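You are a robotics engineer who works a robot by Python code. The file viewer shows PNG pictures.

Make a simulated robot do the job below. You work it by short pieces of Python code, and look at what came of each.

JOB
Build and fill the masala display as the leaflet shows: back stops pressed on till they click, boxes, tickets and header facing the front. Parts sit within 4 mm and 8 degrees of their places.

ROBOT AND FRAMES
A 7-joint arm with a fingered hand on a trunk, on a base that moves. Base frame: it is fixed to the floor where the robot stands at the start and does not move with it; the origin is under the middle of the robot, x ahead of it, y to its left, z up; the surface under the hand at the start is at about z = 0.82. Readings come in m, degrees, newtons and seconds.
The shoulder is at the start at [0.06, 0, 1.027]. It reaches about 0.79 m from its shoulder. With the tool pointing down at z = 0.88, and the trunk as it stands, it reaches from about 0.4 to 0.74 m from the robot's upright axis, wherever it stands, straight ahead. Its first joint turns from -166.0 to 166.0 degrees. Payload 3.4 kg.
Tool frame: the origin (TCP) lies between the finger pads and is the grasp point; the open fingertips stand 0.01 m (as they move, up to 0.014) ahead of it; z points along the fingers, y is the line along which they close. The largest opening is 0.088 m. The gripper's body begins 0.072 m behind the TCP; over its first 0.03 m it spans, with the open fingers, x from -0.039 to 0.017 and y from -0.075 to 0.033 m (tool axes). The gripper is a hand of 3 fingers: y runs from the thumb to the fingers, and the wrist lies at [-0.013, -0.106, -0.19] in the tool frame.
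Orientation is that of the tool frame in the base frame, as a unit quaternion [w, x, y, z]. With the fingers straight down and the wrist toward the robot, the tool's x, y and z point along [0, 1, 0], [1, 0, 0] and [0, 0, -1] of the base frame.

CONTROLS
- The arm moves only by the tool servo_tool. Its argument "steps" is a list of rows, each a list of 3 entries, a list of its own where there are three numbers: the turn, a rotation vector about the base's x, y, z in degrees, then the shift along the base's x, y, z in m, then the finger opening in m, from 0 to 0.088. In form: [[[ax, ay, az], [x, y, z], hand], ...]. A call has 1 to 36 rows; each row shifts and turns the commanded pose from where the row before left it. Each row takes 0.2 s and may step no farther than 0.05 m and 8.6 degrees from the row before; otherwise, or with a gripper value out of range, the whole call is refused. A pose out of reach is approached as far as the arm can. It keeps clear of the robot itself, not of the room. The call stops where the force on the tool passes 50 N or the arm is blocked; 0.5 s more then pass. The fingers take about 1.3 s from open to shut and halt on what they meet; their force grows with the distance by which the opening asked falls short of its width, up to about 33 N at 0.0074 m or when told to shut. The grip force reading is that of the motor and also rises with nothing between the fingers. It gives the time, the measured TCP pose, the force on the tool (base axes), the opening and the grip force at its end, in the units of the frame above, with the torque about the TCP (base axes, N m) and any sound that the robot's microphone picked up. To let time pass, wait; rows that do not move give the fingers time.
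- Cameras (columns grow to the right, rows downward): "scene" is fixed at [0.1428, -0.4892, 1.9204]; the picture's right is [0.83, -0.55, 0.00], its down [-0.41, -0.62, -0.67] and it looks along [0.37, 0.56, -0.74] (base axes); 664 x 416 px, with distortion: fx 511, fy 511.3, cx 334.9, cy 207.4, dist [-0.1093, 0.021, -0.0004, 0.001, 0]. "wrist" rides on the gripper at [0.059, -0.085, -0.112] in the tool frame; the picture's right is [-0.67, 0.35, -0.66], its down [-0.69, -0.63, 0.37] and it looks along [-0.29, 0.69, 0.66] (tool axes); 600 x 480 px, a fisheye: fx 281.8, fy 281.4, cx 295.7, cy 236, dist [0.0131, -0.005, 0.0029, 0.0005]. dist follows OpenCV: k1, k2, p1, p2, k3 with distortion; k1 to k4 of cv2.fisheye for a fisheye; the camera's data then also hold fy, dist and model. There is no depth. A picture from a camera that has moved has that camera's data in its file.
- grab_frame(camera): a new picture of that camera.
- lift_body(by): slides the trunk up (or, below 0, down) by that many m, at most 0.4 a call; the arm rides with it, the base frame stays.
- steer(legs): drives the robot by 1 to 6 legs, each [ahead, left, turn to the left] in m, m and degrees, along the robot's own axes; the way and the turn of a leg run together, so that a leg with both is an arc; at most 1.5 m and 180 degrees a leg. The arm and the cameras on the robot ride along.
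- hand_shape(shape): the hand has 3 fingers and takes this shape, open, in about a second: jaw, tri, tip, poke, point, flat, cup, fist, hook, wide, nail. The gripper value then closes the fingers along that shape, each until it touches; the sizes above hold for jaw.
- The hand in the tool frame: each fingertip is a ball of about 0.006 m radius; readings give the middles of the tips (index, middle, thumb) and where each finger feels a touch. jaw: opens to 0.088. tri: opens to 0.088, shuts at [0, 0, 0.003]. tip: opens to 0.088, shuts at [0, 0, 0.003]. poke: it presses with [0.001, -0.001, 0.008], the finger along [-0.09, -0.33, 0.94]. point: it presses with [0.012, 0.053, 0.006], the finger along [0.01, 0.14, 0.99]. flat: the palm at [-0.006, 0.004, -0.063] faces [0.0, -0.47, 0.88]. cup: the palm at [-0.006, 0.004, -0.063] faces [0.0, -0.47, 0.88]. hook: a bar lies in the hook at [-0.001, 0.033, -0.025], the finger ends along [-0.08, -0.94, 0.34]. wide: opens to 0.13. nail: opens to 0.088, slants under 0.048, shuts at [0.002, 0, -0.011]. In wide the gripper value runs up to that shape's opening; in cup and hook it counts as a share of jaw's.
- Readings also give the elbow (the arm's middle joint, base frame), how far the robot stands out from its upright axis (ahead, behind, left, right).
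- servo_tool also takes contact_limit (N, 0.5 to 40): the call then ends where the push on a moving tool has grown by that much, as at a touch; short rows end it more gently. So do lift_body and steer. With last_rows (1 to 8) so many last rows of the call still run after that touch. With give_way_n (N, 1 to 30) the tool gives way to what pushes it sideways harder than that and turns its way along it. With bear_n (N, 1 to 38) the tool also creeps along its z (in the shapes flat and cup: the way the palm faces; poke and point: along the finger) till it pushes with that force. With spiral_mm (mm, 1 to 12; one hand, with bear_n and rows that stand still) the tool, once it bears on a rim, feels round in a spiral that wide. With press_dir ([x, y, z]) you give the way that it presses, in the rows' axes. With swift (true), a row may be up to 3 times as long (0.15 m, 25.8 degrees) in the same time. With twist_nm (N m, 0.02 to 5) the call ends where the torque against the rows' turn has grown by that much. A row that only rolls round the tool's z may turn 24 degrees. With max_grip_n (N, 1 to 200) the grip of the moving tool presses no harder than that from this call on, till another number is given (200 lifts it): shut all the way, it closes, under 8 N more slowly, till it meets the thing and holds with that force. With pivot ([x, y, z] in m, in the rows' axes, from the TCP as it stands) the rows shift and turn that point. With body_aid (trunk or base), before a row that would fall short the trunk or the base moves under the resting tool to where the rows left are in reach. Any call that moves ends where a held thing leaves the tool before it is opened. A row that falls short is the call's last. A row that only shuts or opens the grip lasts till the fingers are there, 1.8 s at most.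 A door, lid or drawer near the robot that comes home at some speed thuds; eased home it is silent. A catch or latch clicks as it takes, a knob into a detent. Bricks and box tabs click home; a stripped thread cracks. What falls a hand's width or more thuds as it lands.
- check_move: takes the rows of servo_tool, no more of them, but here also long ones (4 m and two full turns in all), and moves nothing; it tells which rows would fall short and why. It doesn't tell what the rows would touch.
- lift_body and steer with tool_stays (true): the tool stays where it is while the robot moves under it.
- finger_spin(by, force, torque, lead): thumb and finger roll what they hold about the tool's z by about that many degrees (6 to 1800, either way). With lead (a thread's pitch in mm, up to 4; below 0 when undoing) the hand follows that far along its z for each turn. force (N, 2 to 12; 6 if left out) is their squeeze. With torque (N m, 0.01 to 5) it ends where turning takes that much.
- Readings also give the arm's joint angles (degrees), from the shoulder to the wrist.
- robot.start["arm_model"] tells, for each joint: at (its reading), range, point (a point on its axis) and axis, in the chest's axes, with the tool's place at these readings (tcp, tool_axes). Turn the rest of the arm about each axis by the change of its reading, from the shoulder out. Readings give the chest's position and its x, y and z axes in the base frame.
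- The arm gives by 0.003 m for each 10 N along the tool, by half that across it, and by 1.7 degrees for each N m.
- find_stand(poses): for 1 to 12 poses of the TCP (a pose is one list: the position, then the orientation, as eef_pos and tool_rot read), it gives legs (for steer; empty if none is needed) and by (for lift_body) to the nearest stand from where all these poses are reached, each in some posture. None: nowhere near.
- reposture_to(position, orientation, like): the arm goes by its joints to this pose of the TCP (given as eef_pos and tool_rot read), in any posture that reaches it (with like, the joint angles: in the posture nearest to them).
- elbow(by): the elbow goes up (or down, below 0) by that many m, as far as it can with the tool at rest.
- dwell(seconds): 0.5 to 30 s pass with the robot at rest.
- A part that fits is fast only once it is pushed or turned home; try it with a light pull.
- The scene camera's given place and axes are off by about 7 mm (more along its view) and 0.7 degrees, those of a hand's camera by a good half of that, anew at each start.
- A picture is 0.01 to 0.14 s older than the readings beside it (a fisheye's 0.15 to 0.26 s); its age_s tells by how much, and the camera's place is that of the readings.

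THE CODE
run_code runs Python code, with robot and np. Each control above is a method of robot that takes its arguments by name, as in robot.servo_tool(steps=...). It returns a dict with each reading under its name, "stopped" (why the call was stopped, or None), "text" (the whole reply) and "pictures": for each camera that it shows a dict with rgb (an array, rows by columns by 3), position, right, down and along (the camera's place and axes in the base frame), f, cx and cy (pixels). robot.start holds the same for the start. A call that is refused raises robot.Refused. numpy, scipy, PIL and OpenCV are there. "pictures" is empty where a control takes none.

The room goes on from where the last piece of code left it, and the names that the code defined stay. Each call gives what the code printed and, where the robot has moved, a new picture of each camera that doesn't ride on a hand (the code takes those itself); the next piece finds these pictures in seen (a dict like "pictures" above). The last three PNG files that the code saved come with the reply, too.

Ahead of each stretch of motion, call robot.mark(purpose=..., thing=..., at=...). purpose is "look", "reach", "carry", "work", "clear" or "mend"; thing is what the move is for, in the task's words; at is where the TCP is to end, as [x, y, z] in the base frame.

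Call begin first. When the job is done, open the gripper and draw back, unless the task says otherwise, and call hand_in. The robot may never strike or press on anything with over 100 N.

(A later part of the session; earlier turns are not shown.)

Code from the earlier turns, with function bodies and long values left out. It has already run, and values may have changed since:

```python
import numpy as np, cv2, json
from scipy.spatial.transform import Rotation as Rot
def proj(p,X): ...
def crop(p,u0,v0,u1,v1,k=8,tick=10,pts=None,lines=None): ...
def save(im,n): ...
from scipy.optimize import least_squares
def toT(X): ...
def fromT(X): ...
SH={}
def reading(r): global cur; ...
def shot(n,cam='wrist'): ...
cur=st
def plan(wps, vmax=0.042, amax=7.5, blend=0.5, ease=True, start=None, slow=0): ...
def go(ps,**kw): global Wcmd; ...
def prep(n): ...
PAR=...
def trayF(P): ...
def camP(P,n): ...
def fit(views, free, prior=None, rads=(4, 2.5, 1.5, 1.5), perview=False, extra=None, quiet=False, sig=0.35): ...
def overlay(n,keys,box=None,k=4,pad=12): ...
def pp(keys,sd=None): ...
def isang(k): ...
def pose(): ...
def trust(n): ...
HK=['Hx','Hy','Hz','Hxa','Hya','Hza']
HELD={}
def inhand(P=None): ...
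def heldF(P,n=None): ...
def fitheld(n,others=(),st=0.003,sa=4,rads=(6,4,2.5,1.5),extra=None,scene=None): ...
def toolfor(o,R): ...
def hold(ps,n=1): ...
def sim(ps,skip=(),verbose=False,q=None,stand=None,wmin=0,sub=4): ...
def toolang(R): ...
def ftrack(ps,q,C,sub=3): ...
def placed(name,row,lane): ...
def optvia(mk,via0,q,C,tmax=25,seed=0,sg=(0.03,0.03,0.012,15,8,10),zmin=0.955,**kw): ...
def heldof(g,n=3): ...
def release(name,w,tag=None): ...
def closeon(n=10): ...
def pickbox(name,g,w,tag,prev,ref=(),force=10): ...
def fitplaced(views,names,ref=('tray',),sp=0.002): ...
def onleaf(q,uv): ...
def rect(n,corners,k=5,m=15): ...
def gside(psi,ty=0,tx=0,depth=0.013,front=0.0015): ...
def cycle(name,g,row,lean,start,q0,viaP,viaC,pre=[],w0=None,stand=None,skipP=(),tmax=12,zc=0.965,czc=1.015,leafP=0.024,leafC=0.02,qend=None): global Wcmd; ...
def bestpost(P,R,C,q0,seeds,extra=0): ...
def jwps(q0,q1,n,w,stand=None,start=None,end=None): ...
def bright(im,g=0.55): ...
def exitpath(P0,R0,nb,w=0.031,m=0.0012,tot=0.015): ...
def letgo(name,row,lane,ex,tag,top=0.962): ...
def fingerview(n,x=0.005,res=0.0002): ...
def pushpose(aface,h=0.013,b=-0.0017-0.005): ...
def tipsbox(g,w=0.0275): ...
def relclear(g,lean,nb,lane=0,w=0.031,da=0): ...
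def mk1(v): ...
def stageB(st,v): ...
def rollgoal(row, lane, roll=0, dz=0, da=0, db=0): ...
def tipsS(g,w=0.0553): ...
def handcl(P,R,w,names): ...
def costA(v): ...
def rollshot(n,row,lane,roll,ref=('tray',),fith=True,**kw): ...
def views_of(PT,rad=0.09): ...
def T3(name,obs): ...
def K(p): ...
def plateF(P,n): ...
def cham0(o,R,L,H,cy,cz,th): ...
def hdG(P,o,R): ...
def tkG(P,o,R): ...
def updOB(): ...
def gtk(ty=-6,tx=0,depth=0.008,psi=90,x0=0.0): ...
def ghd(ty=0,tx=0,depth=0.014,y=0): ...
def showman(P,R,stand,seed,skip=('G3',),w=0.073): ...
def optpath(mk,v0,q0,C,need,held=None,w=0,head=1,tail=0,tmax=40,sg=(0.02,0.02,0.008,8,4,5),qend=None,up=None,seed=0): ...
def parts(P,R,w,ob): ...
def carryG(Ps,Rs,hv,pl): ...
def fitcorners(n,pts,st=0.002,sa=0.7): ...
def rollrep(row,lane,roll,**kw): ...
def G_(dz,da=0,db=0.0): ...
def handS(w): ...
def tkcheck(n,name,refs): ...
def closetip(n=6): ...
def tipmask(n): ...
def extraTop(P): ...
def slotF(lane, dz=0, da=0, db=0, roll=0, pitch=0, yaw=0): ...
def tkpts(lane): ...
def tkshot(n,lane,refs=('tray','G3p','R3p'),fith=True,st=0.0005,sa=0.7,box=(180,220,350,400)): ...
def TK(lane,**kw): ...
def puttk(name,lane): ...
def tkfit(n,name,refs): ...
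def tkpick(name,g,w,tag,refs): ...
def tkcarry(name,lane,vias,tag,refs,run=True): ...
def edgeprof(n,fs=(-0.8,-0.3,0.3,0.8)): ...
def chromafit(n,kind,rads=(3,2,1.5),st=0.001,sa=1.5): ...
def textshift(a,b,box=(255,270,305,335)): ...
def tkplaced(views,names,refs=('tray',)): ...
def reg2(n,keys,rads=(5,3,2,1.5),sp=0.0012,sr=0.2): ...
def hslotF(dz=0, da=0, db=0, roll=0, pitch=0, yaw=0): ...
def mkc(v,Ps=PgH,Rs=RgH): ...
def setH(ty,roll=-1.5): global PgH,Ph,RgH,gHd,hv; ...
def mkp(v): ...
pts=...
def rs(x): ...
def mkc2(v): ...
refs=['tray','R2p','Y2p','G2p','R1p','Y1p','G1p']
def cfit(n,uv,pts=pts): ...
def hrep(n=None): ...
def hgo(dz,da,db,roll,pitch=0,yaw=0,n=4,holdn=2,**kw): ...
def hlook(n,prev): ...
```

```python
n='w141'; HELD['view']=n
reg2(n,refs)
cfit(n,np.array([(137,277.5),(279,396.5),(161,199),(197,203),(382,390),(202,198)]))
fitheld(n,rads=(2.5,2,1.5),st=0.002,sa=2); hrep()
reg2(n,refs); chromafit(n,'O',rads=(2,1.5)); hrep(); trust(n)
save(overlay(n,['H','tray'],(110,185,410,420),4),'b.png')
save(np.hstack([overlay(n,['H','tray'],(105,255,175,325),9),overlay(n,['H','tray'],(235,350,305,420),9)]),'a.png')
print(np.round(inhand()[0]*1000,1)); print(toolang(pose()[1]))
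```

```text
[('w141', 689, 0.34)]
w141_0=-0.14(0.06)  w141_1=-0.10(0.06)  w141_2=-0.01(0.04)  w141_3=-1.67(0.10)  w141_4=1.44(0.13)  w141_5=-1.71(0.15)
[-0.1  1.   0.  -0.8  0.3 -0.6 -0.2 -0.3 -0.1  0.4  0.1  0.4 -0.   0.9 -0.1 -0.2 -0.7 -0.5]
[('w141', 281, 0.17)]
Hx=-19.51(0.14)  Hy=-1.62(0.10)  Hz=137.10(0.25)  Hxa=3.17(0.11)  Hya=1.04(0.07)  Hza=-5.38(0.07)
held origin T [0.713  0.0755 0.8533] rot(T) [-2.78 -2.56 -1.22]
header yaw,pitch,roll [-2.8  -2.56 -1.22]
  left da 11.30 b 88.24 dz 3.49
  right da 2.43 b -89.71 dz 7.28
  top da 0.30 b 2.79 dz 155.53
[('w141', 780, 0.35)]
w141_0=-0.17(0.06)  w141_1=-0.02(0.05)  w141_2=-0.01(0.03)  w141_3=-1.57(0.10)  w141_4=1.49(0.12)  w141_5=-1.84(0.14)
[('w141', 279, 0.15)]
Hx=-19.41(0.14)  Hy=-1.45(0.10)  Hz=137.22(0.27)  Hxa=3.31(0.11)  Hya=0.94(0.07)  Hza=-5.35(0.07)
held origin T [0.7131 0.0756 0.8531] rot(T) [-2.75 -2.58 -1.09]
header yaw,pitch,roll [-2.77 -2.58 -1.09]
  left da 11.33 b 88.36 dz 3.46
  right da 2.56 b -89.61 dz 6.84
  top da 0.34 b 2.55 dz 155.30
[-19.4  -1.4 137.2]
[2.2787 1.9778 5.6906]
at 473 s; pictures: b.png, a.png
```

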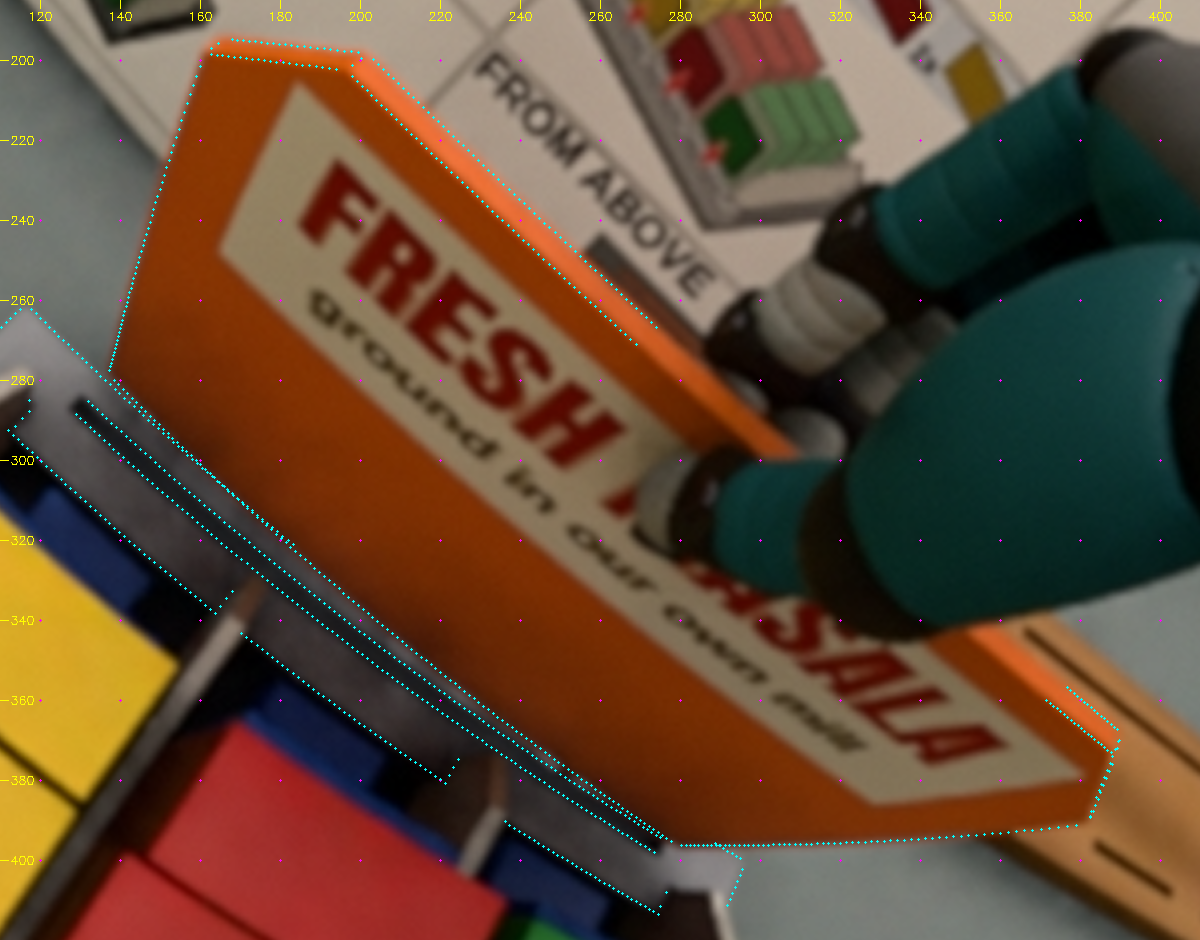

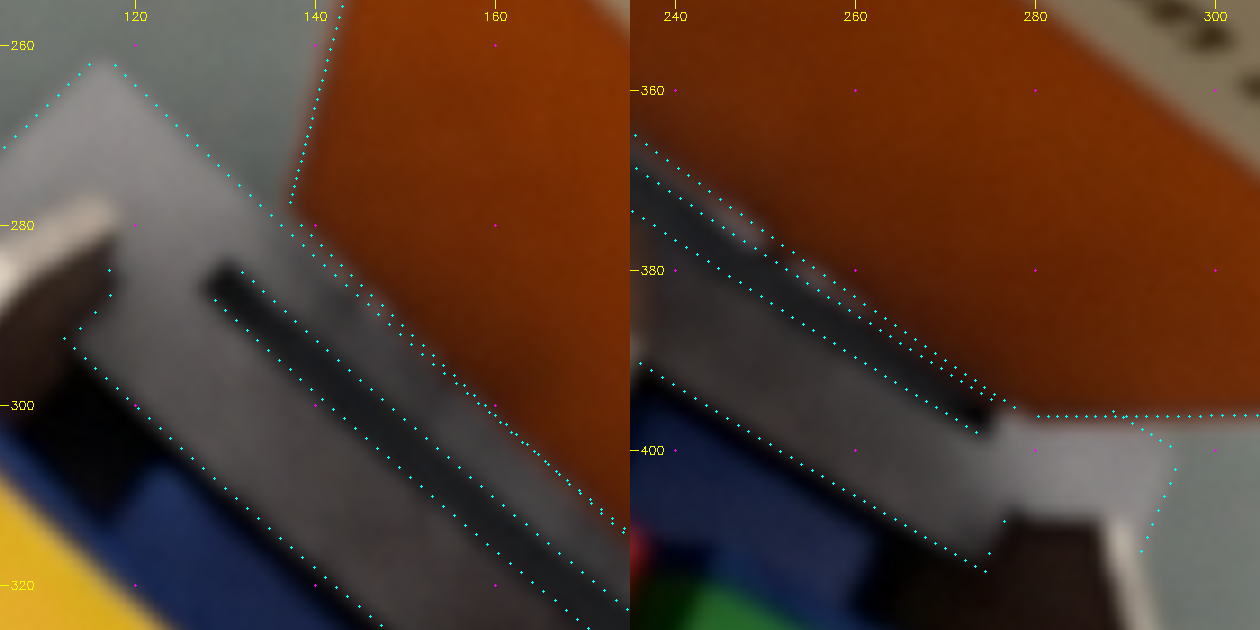

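```python
def hlook(n,prev,uv=None):
    shot(n); HELD['view']=n; reg2(n,refs)
    # follow the header from the previous view by its printed face
    o,R=heldF(PAR,prev); g=np.array([(-PAR['ht']/2,y,z) for y in np.linspace(-0.075,0.075,76) for z in np.linspace(0.092,0.146,28)])
    U=proj(camP(PAR,prev),o+g@R.T); ok=(U[:,0]<258)|((U[:,1]>348)&(U[:,0]>290))
    from scipy.ndimage import map_coordinates,gaussian_filter
    x0=np.array([PAR[k] for k in HK]); x=x0.copy()
    for sg in (4,2,0.8):
        A=gaussian_filter(SH[prev]['rgb'][...,1].astype(float),sg); B=gaussian_filter(SH[n]['rgb'][...,1].astype(float),sg)
        a=map_coordinates(A,[U[ok,1],U[ok,0]],order=1); a=(a-a.mean())/a.std()
        def rs(x):
            P=dict(PAR); P.update(zip(HK,x)); o,R=heldF(P,n); V=proj(camP(P,n),o+g[ok]@R.T); b=map_coordinates(B,[V[:,1],V[:,0]],order=1)
            return np.r_[(b-b.mean())/b.std()-a,(x-x0)/np.array([.02,.02,.004,.2,.2,.2])]
        s=least_squares(rs,x,x_scale=[.001]*3+[.01]*3,diff_step=None); x=s.x
    print('in-hand change mm',np.round((x-x0)[:3]*1000,1),'deg',np.round(np.degrees(x-x0)[3:],2),'res',round(float(s.fun.std()),3))
    PAR.update(zip(HK,x)); hrep(); chromafit(n,'O',rads=(2.5,2,1.5),st=0.002,sa=2); reg2(n,refs); hrep(); trust(n)
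    save(overlay(n,['H','tray'],(110,185,410,420),4),'b.png')
    o,R=heldF(PAR,n); c=np.round(proj(camP(PAR,n),o+pts[:2]@R.T)).astype(int)
    save(np.hstack([crop(SH[n],c[0,0]-20,c[0,1]-22,c[0,0]+35,c[0,1]+33,11,10),crop(SH[n],c[1,0]-35,c[1,1]-33,c[1,0]+20,c[1,1]+22,11,10)]),'a.png')
    print(cur['text'].split('shape')[1].split('joint')[0])
r=hgo(0.0015,0.0045,0.0018,2.5,-2.6,-0.2,n=6)
hlook('w142','w141')
```

```text
move mm [-2.65 -6.5   0.29] deg [ 3.58 -0.12  2.73]
sim rows 1 err 0.0002 q [ -93.   32.  -74.  122. -104.  -20.  144.] mast 0.068 lim j4 25 dq 12 min|q6| 20 min|q2| 32 clear [(0.001, 'H-railB'), (0.011, 'H-d2'), (0.011, 'H-d3'), (0.013, 'H-d4')]
t 474.9 stop None T [0.7072 0.0723 0.9928] F [-0.6, -0.3, -0.6] M [-0.02, -0.01, 0.02] w 0.0 g 6.7 q [-93.7, 31.1, -75.3, 122.9, -104.6, -20.6, 143.6]
    mean force: [-0.33, 0.49, -0.4] | touch: [[0.0047, 0.0005, 0.0028], [-0.0097, -0.0002, 0.0017], [-0.0005, -0.0029, 0.0031]] | joints allow a turn about the tool's z of: [10.0, -360.0]
   off aim mm [ 0.3 -2.4  1. ] deg [ 0.31  0.18 -0.17]
[('w142', 716, 0.25)]
w142_0=-0.13(0.09)  w142_1=-0.01(0.06)  w142_2=0.09(0.04)  w142_3=0.09(0.10)  w142_4=0.82(0.16)  w142_5=-2.77(0.13)
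in-hand change mm [-0.9  0.9 -0.1] deg [-0.37 -0.39 -0.09] res 0.055
header yaw,pitch,roll [-0.48 -2.9   2.12]
  left da 5.48 b 89.20 dz 8.43
  right da 4.34 b -88.89 dz 1.84
  top da -2.73 b -5.35 dz 155.17
[('w142', 279, 0.22)]
Hx=-20.42(0.15)  Hy=-0.50(0.11)  Hz=137.41(0.25)  Hxa=2.87(0.11)  Hya=0.62(0.07)  Hza=-5.50(0.07)
held origin T [0.7111 0.0763 0.8527] rot(T) [-0.51 -2.82  2.06]
[('w142', 717, 0.25)]
w142_0=-0.13(0.09)  w142_1=-0.01(0.06)  w142_2=0.09(0.04)  w142_3=0.09(0.10)  w142_4=0.82(0.16)  w142_5=-2.76(0.13)
header yaw,pitch,roll [-0.53 -2.83  2.06]
  left da 5.67 b 89.16 dz 7.99
  right da 4.35 b -88.94 dz 1.60
  top da -2.45 b -5.22 dz 154.85
: jaw
fingertips: [[0.0046, 0.005, 0.0027], [-0.0098, 0.0042, 0.0023], [0.0006, -0.0074, 0.0039]]
touch: [[0.0047, 0.0005, 0.0028], [-0.0097, -0.0002, 0.0017], [-0.0005, -0.0029, 0.0031]]
at 475 s; pictures: scene, b.png, a.png
```

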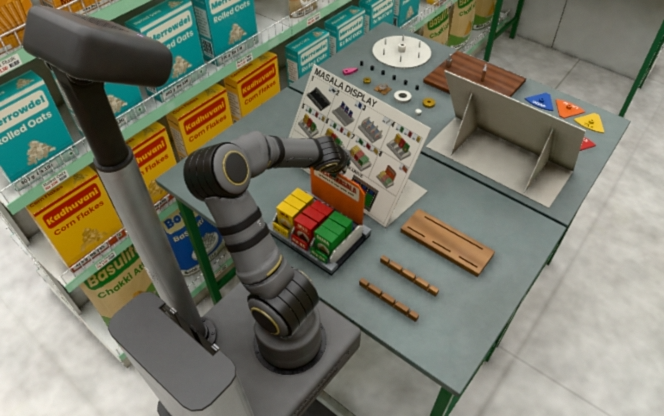

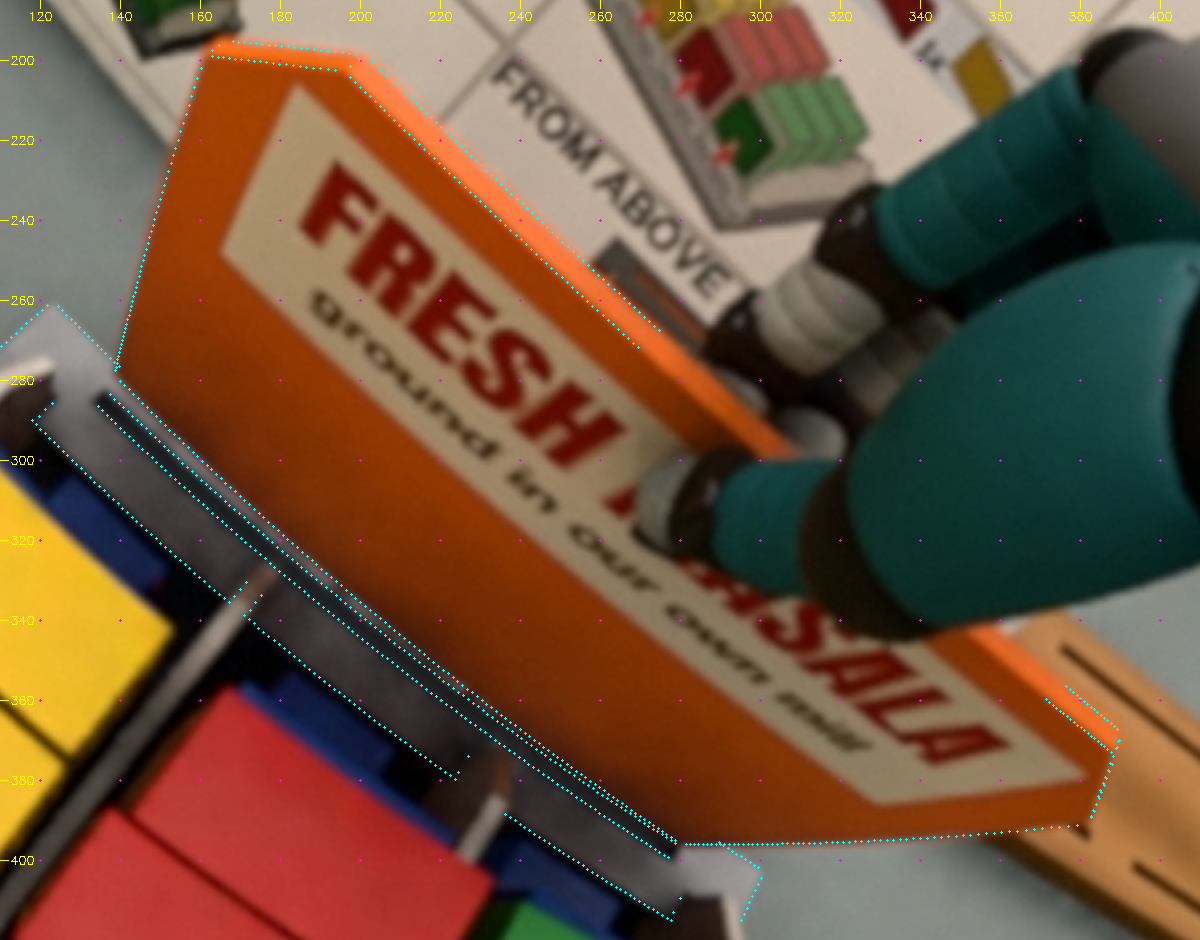

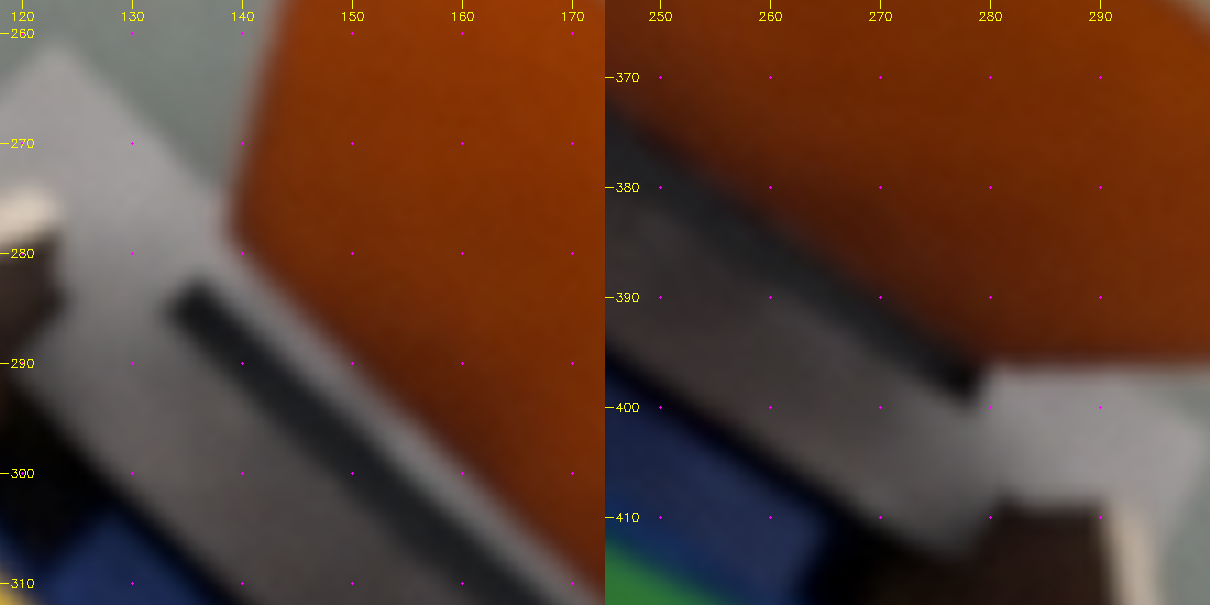

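```python
Pn,Rn=pose()
offs=[(-0.8,1.6,-0.2),(-1.6,3.2,-0.9),(-1.9,3.5,-2.4),(-2.0,3.5,-3.6),(-2.3,3.5,-3.9),(-4,3.5,-4.0),(-7,3.5,-4.1),(-10,3.5,-4.3),(-12.5,3.5,-4.5),(-13.5,3.5,-4.5)]
ps=[(Pn+fromT(np.array(o)/1000),Rn,0.0) for o in offs]; sim(ps)
r=go(hold(ps,2),contact_limit=3)
hlook('w143','w142')
```

```text
sim rows 10 err 0.0 q [ -97.   31.  -76.  125. -104.  -18.  144.] mast 0.06 lim j4 22 dq 1 min|q6| 18 min|q2| 31 clear [(-0.003, 'H-railB'), (-0.002, 'H-d3'), (0.004, 'H-d2'), (0.004, 'H-d4')]
t 477.5 stop None T [0.6939 0.0769 0.9868] F [0.3, -0.6, -0.4] M [-0.02, 0.01, 0.03] w 0.0 g 7.1 q [-97.5, 29.7, -76.6, 125.6, -104.2, -18.4, 143.5]
    mean force: [0.03, -0.02, -1.09] | touch: [[0.005, 0.0013, 0.004], [-0.0084, -0.0003, 0.0016], [0.0007, -0.0027, 0.0028]] | joints allow a turn about the tool's z of: [10.0, 0.0]
   off aim mm [ 0.9 -0.6 -0.2] deg [0.18 0.09 0.  ]
[('w143', 649, 0.3)]
w143_0=-0.09(0.08)  w143_1=0.07(0.06)  w143_2=0.14(0.03)  w143_3=-1.44(0.10)  w143_4=0.85(0.14)  w143_5=-0.57(0.14)
in-hand change mm [-0.9  7.9 -0.4] deg [-0.27 -3.4   0.78] res 0.089
header yaw,pitch,roll [ 0.26 -5.96  1.99]
  left da -1.57 b 92.29 dz 4.42
  right da -0.13 b -85.82 dz -1.72
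  top da -16.42 b -2.04 dz 150.78
[('w143', 250, 0.15)]
Hx=-21.22(0.17)  Hy=7.23(0.11)  Hz=137.19(0.28)  Hxa=2.64(0.12)  Hya=-2.63(0.07)  Hza=-4.66(0.07)
held origin T [0.7051 0.0796 0.8491] rot(T) [ 0.34 -5.82  2.01]
[('w143', 690, 0.32)]
w143_0=-0.06(0.08)  w143_1=0.03(0.05)  w143_2=0.14(0.03)  w143_3=-1.49(0.09)  w143_4=0.82(0.14)  w143_5=-0.49(0.14)
header yaw,pitch,roll [ 0.32 -5.86  2.02]
  left da -1.81 b 92.40 dz 4.35
  right da -0.17 b -85.70 dz -1.90
  top da -16.29 b -2.04 dz 150.68
: jaw
fingertips: [[0.0046, 0.005, 0.0027], [-0.0098, 0.0042, 0.0023], [0.0006, -0.0074, 0.0039]]
touch: [[0.005, 0.0013, 0.004], [-0.0084, -0.0003, 0.0016], [0.0007, -0.0027, 0.0028]]
at 478 s; pictures: scene, b.png, a.png
```

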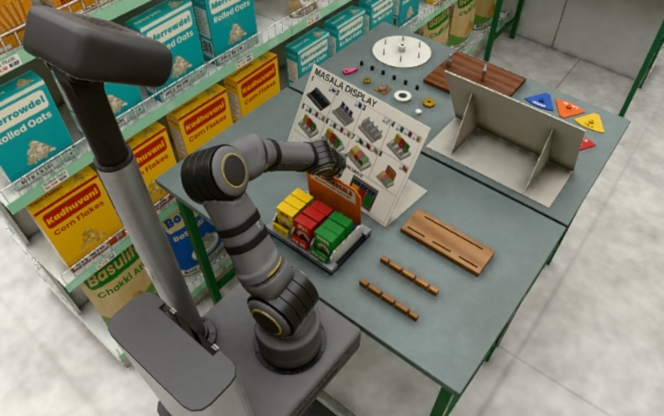

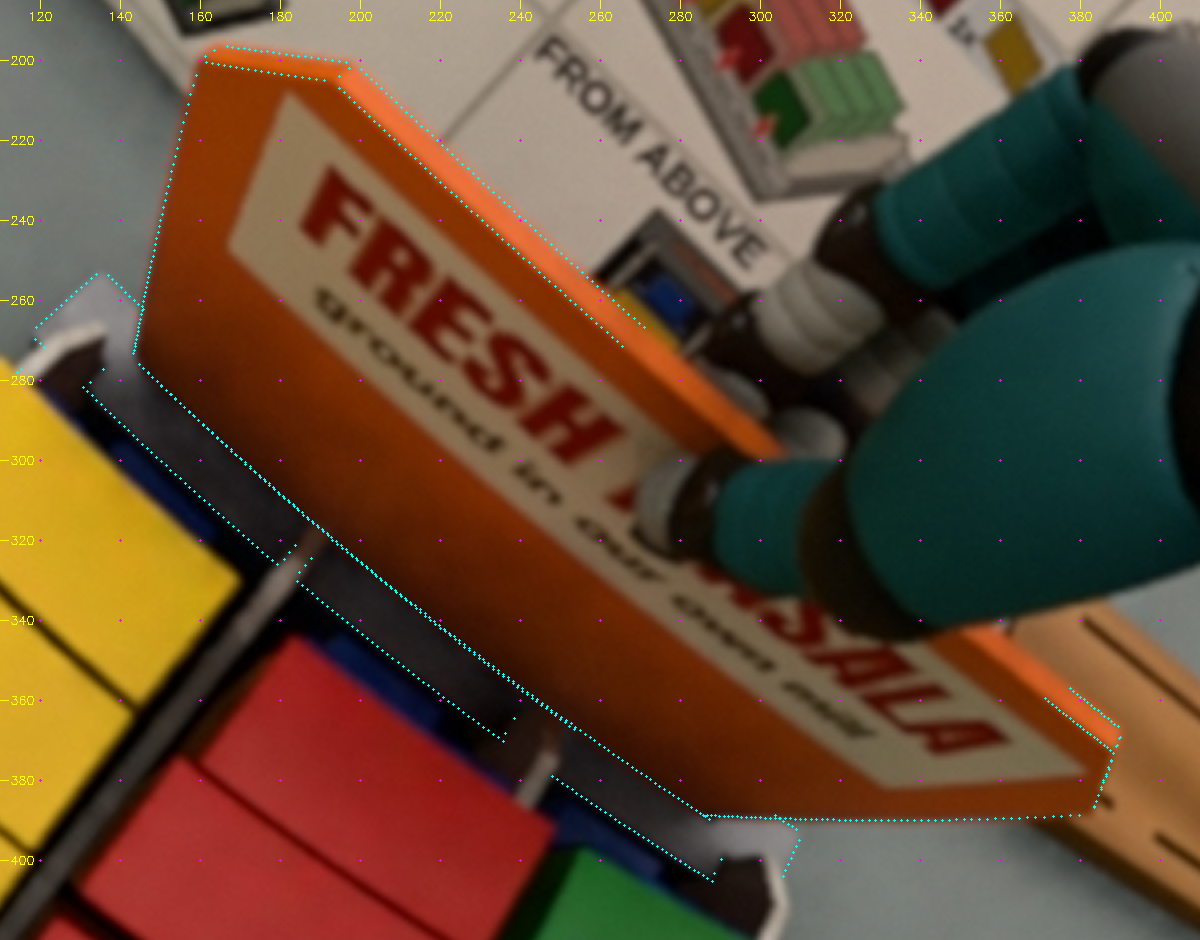

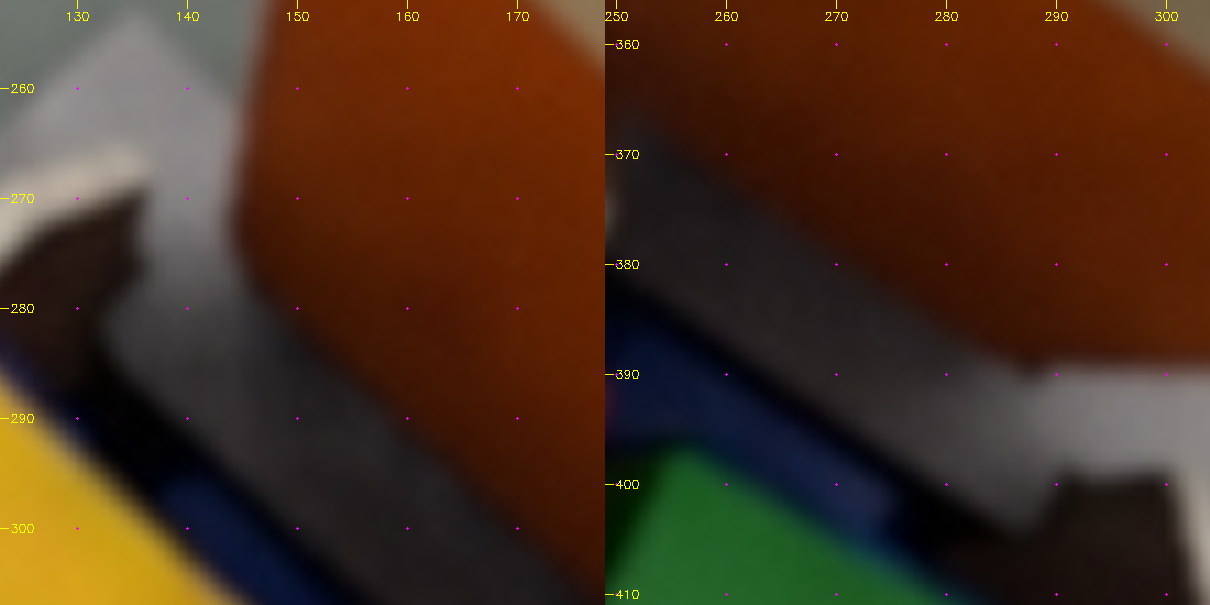

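```python
PAR.update(Hx=-0.0208,Hy=-0.0005,Hz=0.1373,Hxa=np.radians(2.75),Hya=np.radians(0.62),Hza=np.radians(-5.4))
Pn,Rn=pose()
kf=[(-0.003,-0.004,0.001,2.0,-2.0,0),(-0.0045,-0.0005,-0.0013,2.0,-0.8,0),(-0.0065,0,-0.0014,1.0,-0.3,0),(-0.009,0,-0.0008,0.2,0,0)]
wps=[toolfor(*hslotF(*k))+(0.0,) for k in kf]
for w in wps: print(np.round(toT(w[0]-Pn)*1000,1),np.round(toolang(w[1]),2))
print(toolang(Rn))
ps=plan(wps,vmax=0.0028,amax=0.6,blend=0.5,start=(Pn,Rn)); sim(ps)
robot.mark(purpose='carry',thing='header',at=[float(x) for x in toolfor(*hslotF(-0.0156))[0]])
r=go(hold(ps,2),contact_limit=2.0)
hlook('w144','w143')
```

```text
[ 6.1 -2.2 -0.8] [5.16 1.38 9.38]
[12.6 -4.5 -2.3] [4.96 0.17 9.49]
[14.3 -2.1 -5.8] [ 4.86 -0.42  8.53]
[15.   0.5 -9.6] [ 4.8  -0.79  7.76]
[4.8722 1.9827 9.3607]
sim rows 10 err 0.0001 q [ -90.   37.  -73.  119. -107.  -25.  148.] mast 0.062 lim j4 22 dq 2 min|q6| 19 min|q2| 31 clear [(-0.009, 'H-railB'), (-0.001, 'H-d3'), (0.002, 'H-d2'), (0.005, 'H-d4')]
t 479.4 stop stopped in row 7: the force on the tool changed by as much as was asked; the commanded pose now lies on the row's line, as far along as the tool got T [0.7046 0.0717 0.9866] F [-0.6, -0.5, -0.2] M [0.03, 0.01, 0.02] w 0.0 g 7.1 q [-92.0, 31.6, -74.2, 122.5, -104.6, -22.3, 143.1]
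    touch: [[0.0061, 0.001, 0.0037], [-0.0088, 0.0002, 0.0021], [-0.0003, -0.003, 0.0032]] | joints allow a turn about the tool's z of: [10.0, -360.0] | stopped in row 7: the force on the tool changed by as much as was asked; the commanded pose now lies on the row's line, as far along as the tool got
   off aim mm [-3.7 -6.   8.5] deg [ 1.75 -1.3   0.29]
[('w144', 674, 0.34)]
w144_0=-0.04(0.08)  w144_1=0.09(0.06)  w144_2=0.17(0.03)  w144_3=-0.07(0.10)  w144_4=2.02(0.15)  w144_5=-1.68(0.15)
in-hand change mm [ 2.  -9.6  0.1] deg [0.65 4.24 0.38] res 0.103
header yaw,pitch,roll [0.7  2.99 2.55]
  left da -10.92 b 89.53 dz 3.88
  right da -9.14 b -88.50 dz -4.04
  top da -2.11 b -6.07 dz 149.90
[('w144', 159, 0.16)]
Hx=-21.31(0.40)  Hy=-6.46(1.07)  Hz=134.55(0.71)  Hxa=2.33(0.26)  Hya=2.20(0.45)  Hza=-4.95(0.20)
held origin T [0.6999 0.0741 0.8503] rot(T) [0.73 0.29 1.59]
[('w144', 623, 0.31)]
w144_0=-0.05(0.08)  w144_1=0.15(0.06)  w144_2=0.16(0.04)  w144_3=0.02(0.10)  w144_4=2.01(0.16)  w144_5=-1.79(0.15)
header yaw,pitch,roll [0.71 0.36 1.6 ]
  left da -7.32 b 86.93 dz 4.76
  right da -5.14 b -91.20 dz -0.20
  top da -5.24 b -6.31 dz 152.55
: jaw
fingertips: [[0.0048, 0.0045, 0.0041], [-0.0098, 0.0042, 0.0023], [-0.0002, -0.0069, 0.003]]
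touch: [[0.0061, 0.001, 0.0037], [-0.0088, 0.0002, 0.0021], [-0.0003, -0.003, 0.0032]]
at 479 s; pictures: scene, b.png, a.png
```

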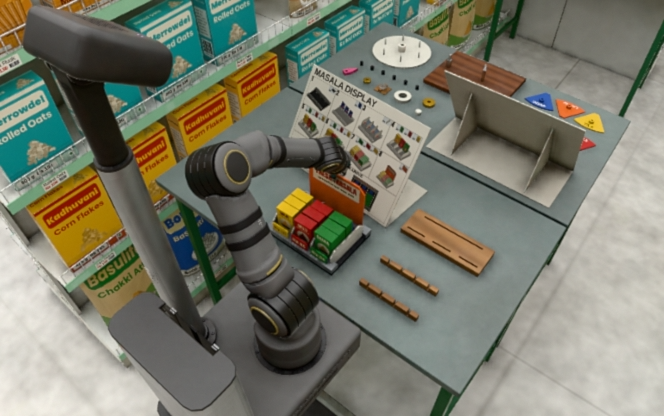

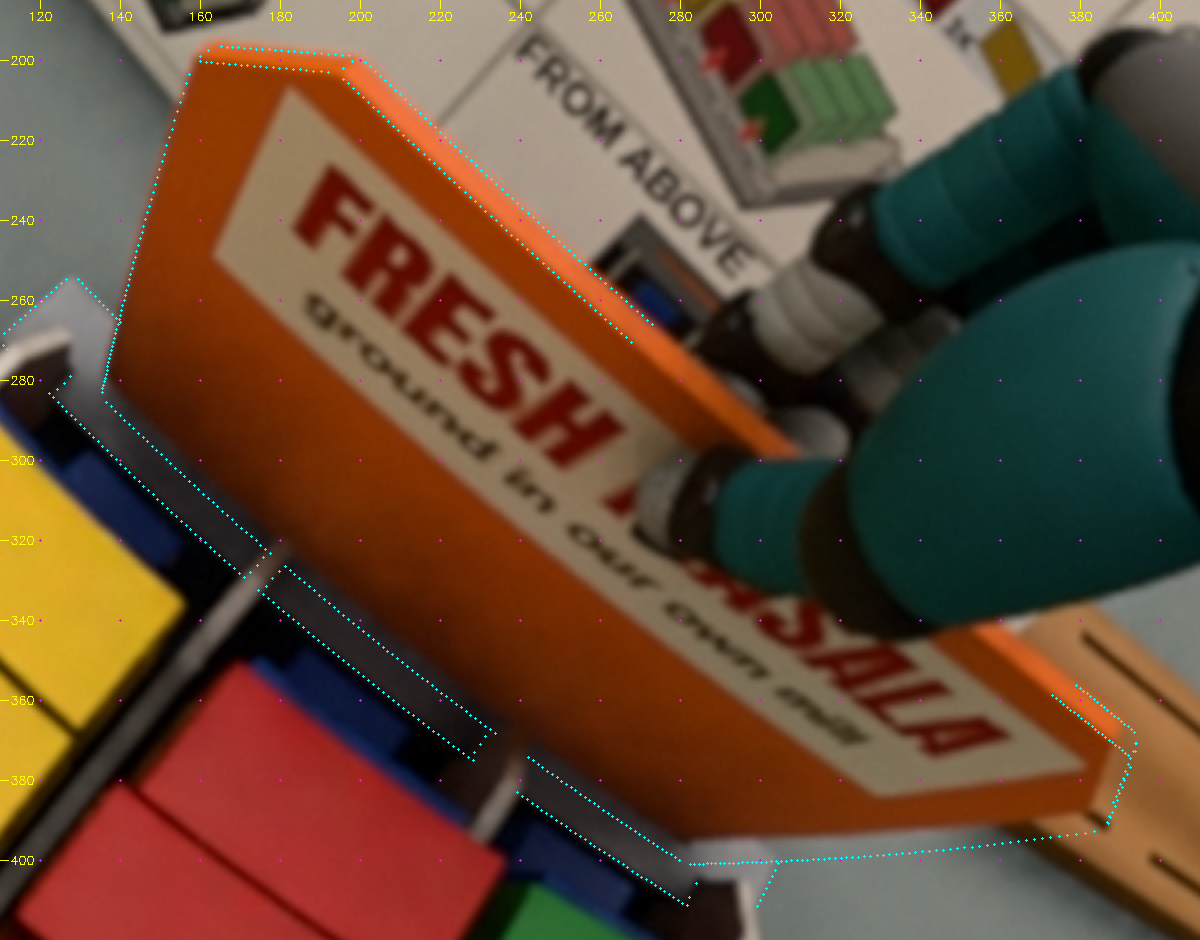

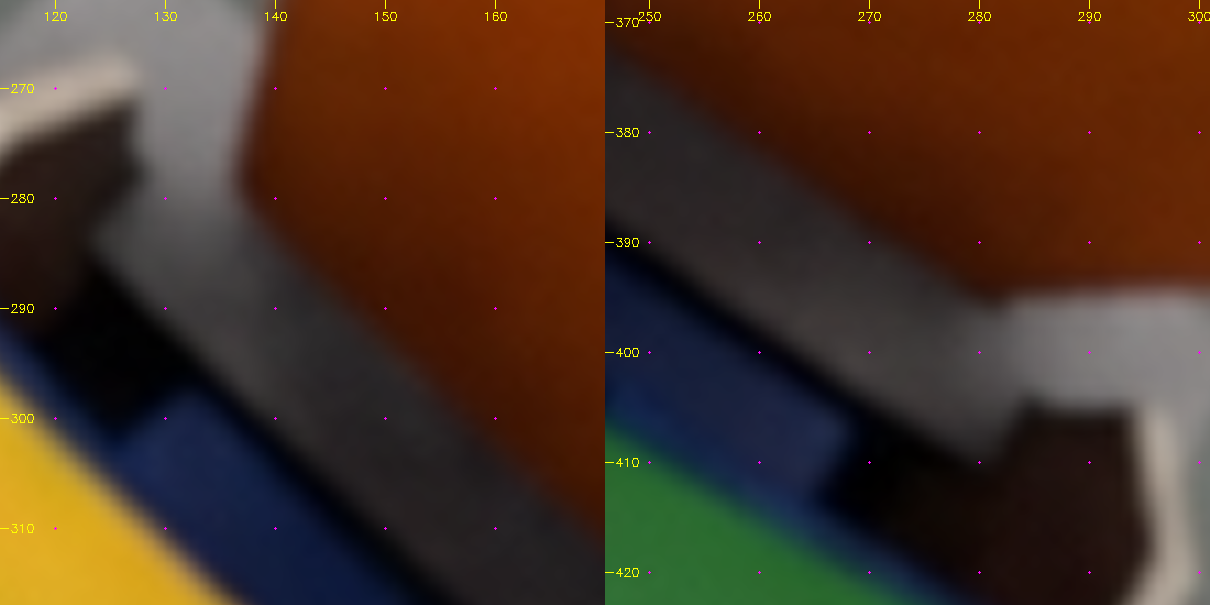

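```python
n='w144'; HELD['view']=n
PAR.update(Hx=-0.0208,Hy=0.0005,Hz=0.1373,Hxa=np.radians(2.75),Hya=np.radians(0.3),Hza=np.radians(-4.8))
reg2(n,refs)
fitheld(n,rads=(4,2.5,2,1.5),st=0.002,sa=2); hrep(); reg2(n,refs); chromafit(n,'O',rads=(2,1.5),st=0.002,sa=2); hrep(); trust(n); pp(HK)
save(overlay(n,['H','tray'],(110,185,410,420),4),'b.png')
def bright(n,box,k,g=0.55):
    im=crop(SH[n],*box,k,10).astype(float)/255; return (np.clip(im*1.3,0,1)**g*255).astype(np.uint8)
save(bright(n,(115,260,305,415),7),'a.png')
```

```text
[('w144', 677, 0.34)]
w144_0=-0.04(0.08)  w144_1=0.09(0.06)  w144_2=0.17(0.03)  w144_3=-0.07(0.10)  w144_4=2.02(0.15)  w144_5=-1.68(0.15)
[('w144', 245, 0.13)]
Hx=-19.36(0.14)  Hy=-1.29(0.12)  Hz=137.40(0.26)  Hxa=3.18(0.11)  Hya=1.01(0.08)  Hza=-4.27(0.07)
held origin T [0.7049 0.077  0.8479] rot(T) [ 1.41 -0.87  2.47]
header yaw,pitch,roll [ 1.39 -0.87  2.47]
  left da -3.42 b 89.74 dz 3.81
  right da 1.03 b -88.26 dz -3.88
  top da -3.32 b -5.80 dz 150.14
[('w144', 648, 0.32)]
w144_0=-0.06(0.08)  w144_1=0.12(0.06)  w144_2=0.17(0.03)  w144_3=-0.03(0.10)  w144_4=2.04(0.15)  w144_5=-1.73(0.15)
[('w144', 246, 0.15)]
Hx=-19.32(0.16)  Hy=-1.09(0.11)  Hz=137.35(0.30)  Hxa=3.31(0.11)  Hya=0.90(0.08)  Hza=-4.18(0.08)
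held origin T [0.7051 0.077  0.8479] rot(T) [ 1.51 -0.95  2.61]
header yaw,pitch,roll [ 1.49 -0.95  2.61]
  left da -3.43 b 89.77 dz 4.02
  right da 1.34 b -88.19 dz -4.08
  top da -3.36 b -6.11 dz 150.12
Hx=-19.32  Hy=-1.09  Hz=137.35  Hxa=3.31  Hya=0.90  Hza=-4.18
at 479 s; pictures: b.png, a.png
```

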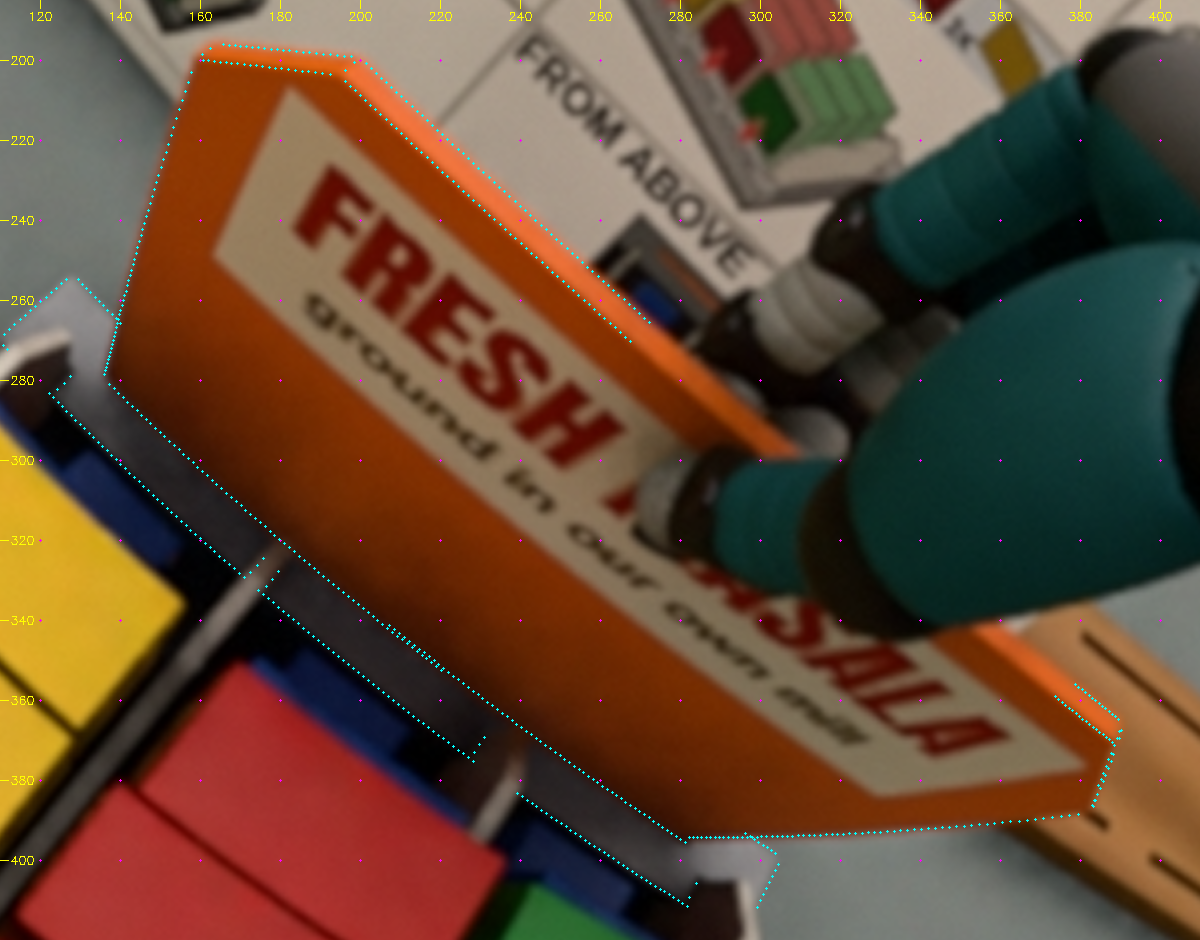

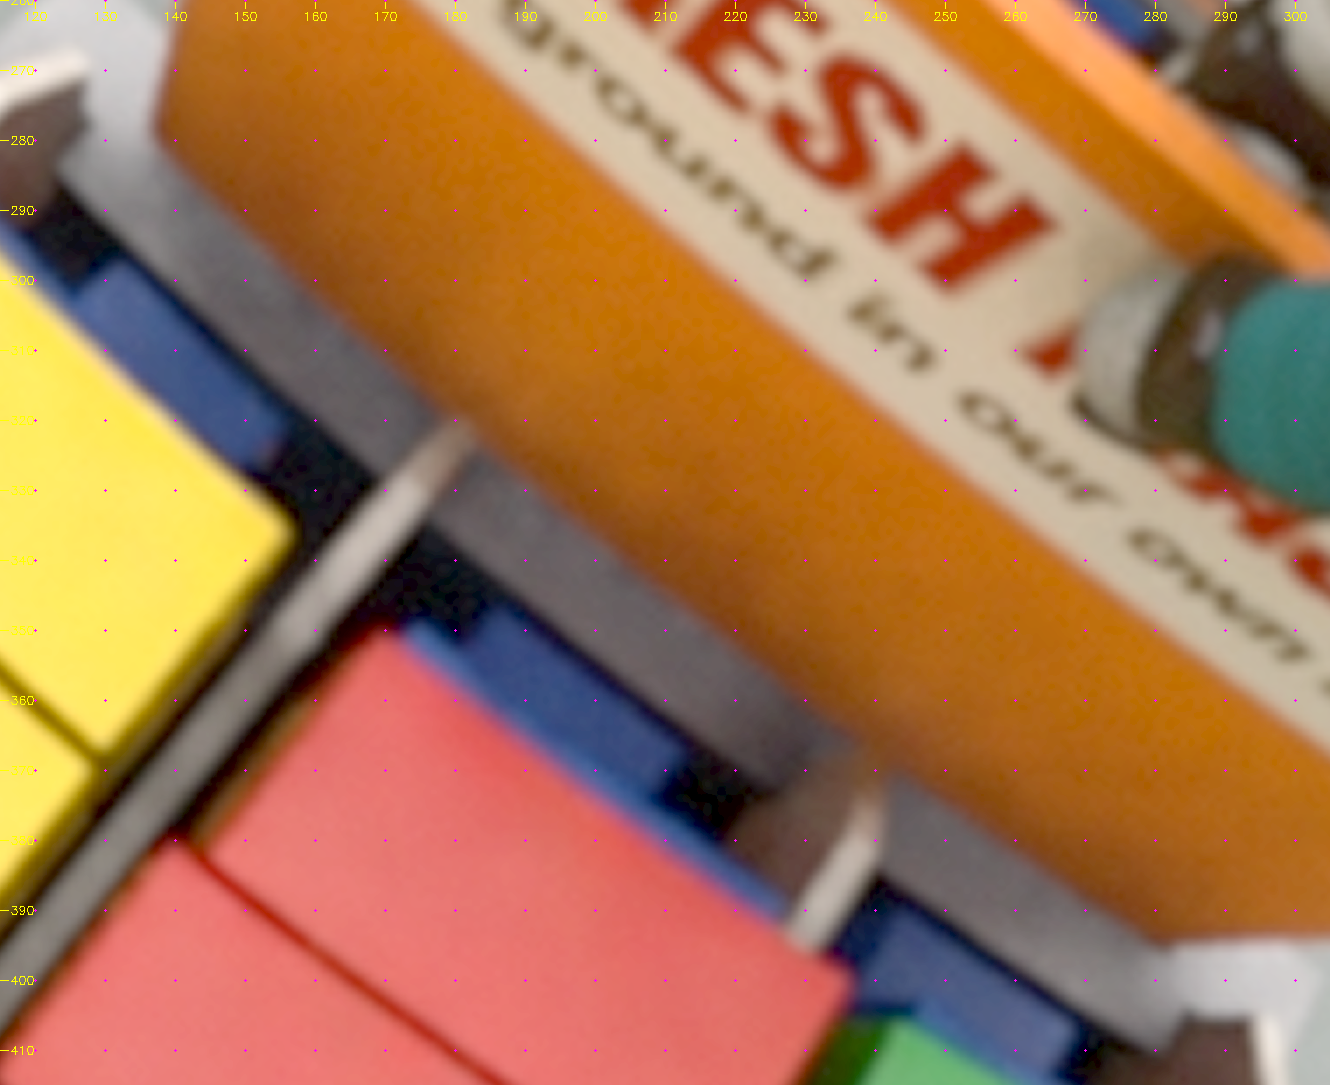

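```python
keep=dict(PAR)
init={'w136':(-22.40,-6.25,137.62,1.90,2.92,-0.10),'w138':(-20.30,-8.83,137.37,2.93,4.05,-2.35),'w141':(-19.41,-1.45,137.22,3.31,0.94,-5.35),'w142':(-20.42,-0.5,137.41,2.87,0.62,-5.5)}
for n,x in init.items():
    for mode in ('plain','chroma'):
        PAR.update(keep); PAR.update(zip(HK,[x[0]/1e3,x[1]/1e3,x[2]/1e3]+list(np.radians(x[3:])))); HELD['view']=n
        p=prep(n); L=p['lin']
        if mode=='chroma': c=L[...,0]-L[...,2]; p['lin']=np.stack([c,c,0.3*L.mean(-1)],-1)
        try:
            fr=list(HK)+['hH','ht']; sd=fit({n:['H']},fr,{k:(PAR[k],np.radians(3) if isang(k) else 0.005) for k in fr},rads=(2,1.5,1.5),quiet=True)
        finally: p['lin']=L
        print(n,mode,end=' '); pp(fr,sd)
PAR.update(keep); HELD['view']='w144'
print(toolang(pose()[1]), PAR['Th'], PAR['hdw'], PAR['hdl'])
```

```text
w136 plain Hx=-22.21(0.18)  Hy=-6.58(0.19)  Hz=136.12(0.70)  Hxa=1.84(0.11)  Hya=3.22(0.13)  Hza=-0.12(0.07)  hH=148.36(0.82)  ht=4.11(0.10)
w136 chroma Hx=-22.17(0.19)  Hy=-6.28(0.19)  Hz=135.64(0.71)  Hxa=1.90(0.11)  Hya=3.10(0.13)  Hza=-0.06(0.07)  hH=147.83(0.84)  ht=4.17(0.10)
w138 plain Hx=-20.26(0.17)  Hy=-9.28(0.18)  Hz=136.60(0.70)  Hxa=2.80(0.10)  Hya=4.36(0.13)  Hza=-2.46(0.07)  hH=149.27(0.81)  ht=3.94(0.11)
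w138 chroma Hx=-20.27(0.18)  Hy=-8.82(0.19)  Hz=137.05(0.71)  Hxa=2.90(0.10)  Hya=4.13(0.15)  Hza=-2.37(0.07)  hH=149.76(0.87)  ht=4.17(0.11)
w141 plain Hx=-19.24(0.17)  Hy=-2.02(0.20)  Hz=135.68(0.69)  Hxa=3.18(0.10)  Hya=1.32(0.13)  Hza=-5.40(0.07)  hH=148.41(0.82)  ht=3.94(0.10)
w141 chroma Hx=-19.28(0.18)  Hy=-1.56(0.21)  Hz=136.49(0.71)  Hxa=3.27(0.11)  Hya=1.13(0.15)  Hza=-5.38(0.07)  hH=149.10(0.89)  ht=4.17(0.10)
w142 plain Hx=-20.18(0.18)  Hy=-1.19(0.20)  Hz=135.45(0.71)  Hxa=2.75(0.10)  Hya=0.97(0.13)  Hza=-5.53(0.07)  hH=148.23(0.82)  ht=3.93(0.09)
w142 chroma Hx=-20.41(0.19)  Hy=-0.48(0.22)  Hz=137.05(0.77)  Hxa=2.85(0.11)  Hya=0.68(0.15)  Hza=-5.51(0.07)  hH=149.75(0.93)  ht=4.19(0.10)
[5.2966 0.611  9.5362] 0.027037334746519273 0.004359618133187783 0.1802316137724755
at 479 s; pictures: none, as the robot has not moved
```

```python
Pn,Rn=pose()
kf=[(-0.0039,0.0,0.0003,2.6,-0.2,0.2),(-0.0042,0.0003,0.0,2.6,0,-0.3),(-0.007,0.0003,-0.0005,2.5,0,-0.3),(-0.0115,0,-0.0005,2.0,0,-0.2)]
wps=[toolfor(*hslotF(*k))+(0.0,) for k in kf]
for w in wps: print(np.round(toT(w[0]-Pn)*1000,1),np.round(toolang(w[1]),2))
print(toolang(Rn))
ps=plan(wps[:2],vmax=0.002,amax=0.7,blend=0.3,start=(Pn,Rn),ease=False); ps=ps+plan(wps[2:],vmax=0.0018,amax=0.6,blend=0.3,start=wps[1][:2]); sim(ps)
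r=go(hold(ps,2),contact_limit=3.0)
hlook('w145','w144')
```

```text
[ 2.5 -0.6  0.2] [ 3.88 -0.15  9.58]
[ 4.  -0.9 -0.1] [ 3.35 -0.35  9.59]
[ 4.  -1.1 -3.1] [ 3.34 -0.36  9.49]
[ 3.6  0.1 -8.3] [ 3.44 -0.39  8.99]
[5.2966 0.611  9.5362]
sim rows 10 err 0.0001 q [ -90.   36.  -72.  120. -105.  -24.  147.] mast 0.07 lim j7 24 dq 2 min|q6| 22 min|q2| 33 clear [(-0.011, 'H-railB'), (0.006, 'H-d3'), (0.006, 'H-tray'), (0.007, 'H-d2')]
t 481.9 stop None T [0.7087 0.0731 0.9775] F [-0.2, -0.3, -0.8] M [0.01, -0.03, 0.0] w 0.0 g 6.5 q [-90.2, 35.6, -73.2, 120.4, -105.6, -24.4, 147.6]
    mean force: [0.0, 0.08, -0.66] | touch: [[0.0054, 0.0013, 0.0039], [-0.0088, 0.0007, 0.0017], [0.0005, -0.0032, 0.0034]] | joints allow a turn about the tool's z of: [10.0, -360.0]
   off aim mm [ 0.1 -0.3 -0.7] deg [-0.22  0.36 -0.2 ]
[('w145', 720, 0.3)]
w145_0=-0.24(0.07)  w145_1=-0.31(0.06)  w145_2=0.07(0.03)  w145_3=-0.39(0.09)  w145_4=0.47(0.12)  w145_5=-2.77(0.12)
in-hand change mm [1.1 1.1 0.3] deg [ 0.51 -0.46  0.59] res 0.078
header yaw,pitch,roll [ 0.17 -0.17  2.08]
  left da 0.70 b 88.61 dz -5.99
  right da 1.25 b -89.49 dz -12.46
  top da 0.55 b -5.89 dz 141.01
[('w145', 196, 0.17)]
Hx=-18.00(0.15)  Hy=0.31(0.23)  Hz=137.16(0.35)  Hxa=3.91(0.11)  Hya=0.20(0.15)  Hza=-3.49(0.08)
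held origin T [0.7074 0.0759 0.8392] rot(T) [ 0.29 -0.4   2.18]
[('w145', 722, 0.3)]
w145_0=-0.25(0.07)  w145_1=-0.31(0.06)  w145_2=0.07(0.03)  w145_3=-0.39(0.09)  w145_4=0.48(0.12)  w145_5=-2.77(0.12)
header yaw,pitch,roll [ 0.28 -0.41  2.17]
  left da 0.79 b 88.73 dz -5.38
  right da 1.70 b -89.36 dz -12.13
  top da 0.21 b -6.01 dz 141.47
: jaw
fingertips: [[0.0048, 0.0045, 0.0041], [-0.009, 0.0046, 0.002], [-0.0002, -0.0069, 0.003]]
touch: [[0.0054, 0.0013, 0.0039], [-0.0088, 0.0007, 0.0017], [0.0005, -0.0032, 0.0034]]
at 482 s; pictures: scene, b.png, a.png
```

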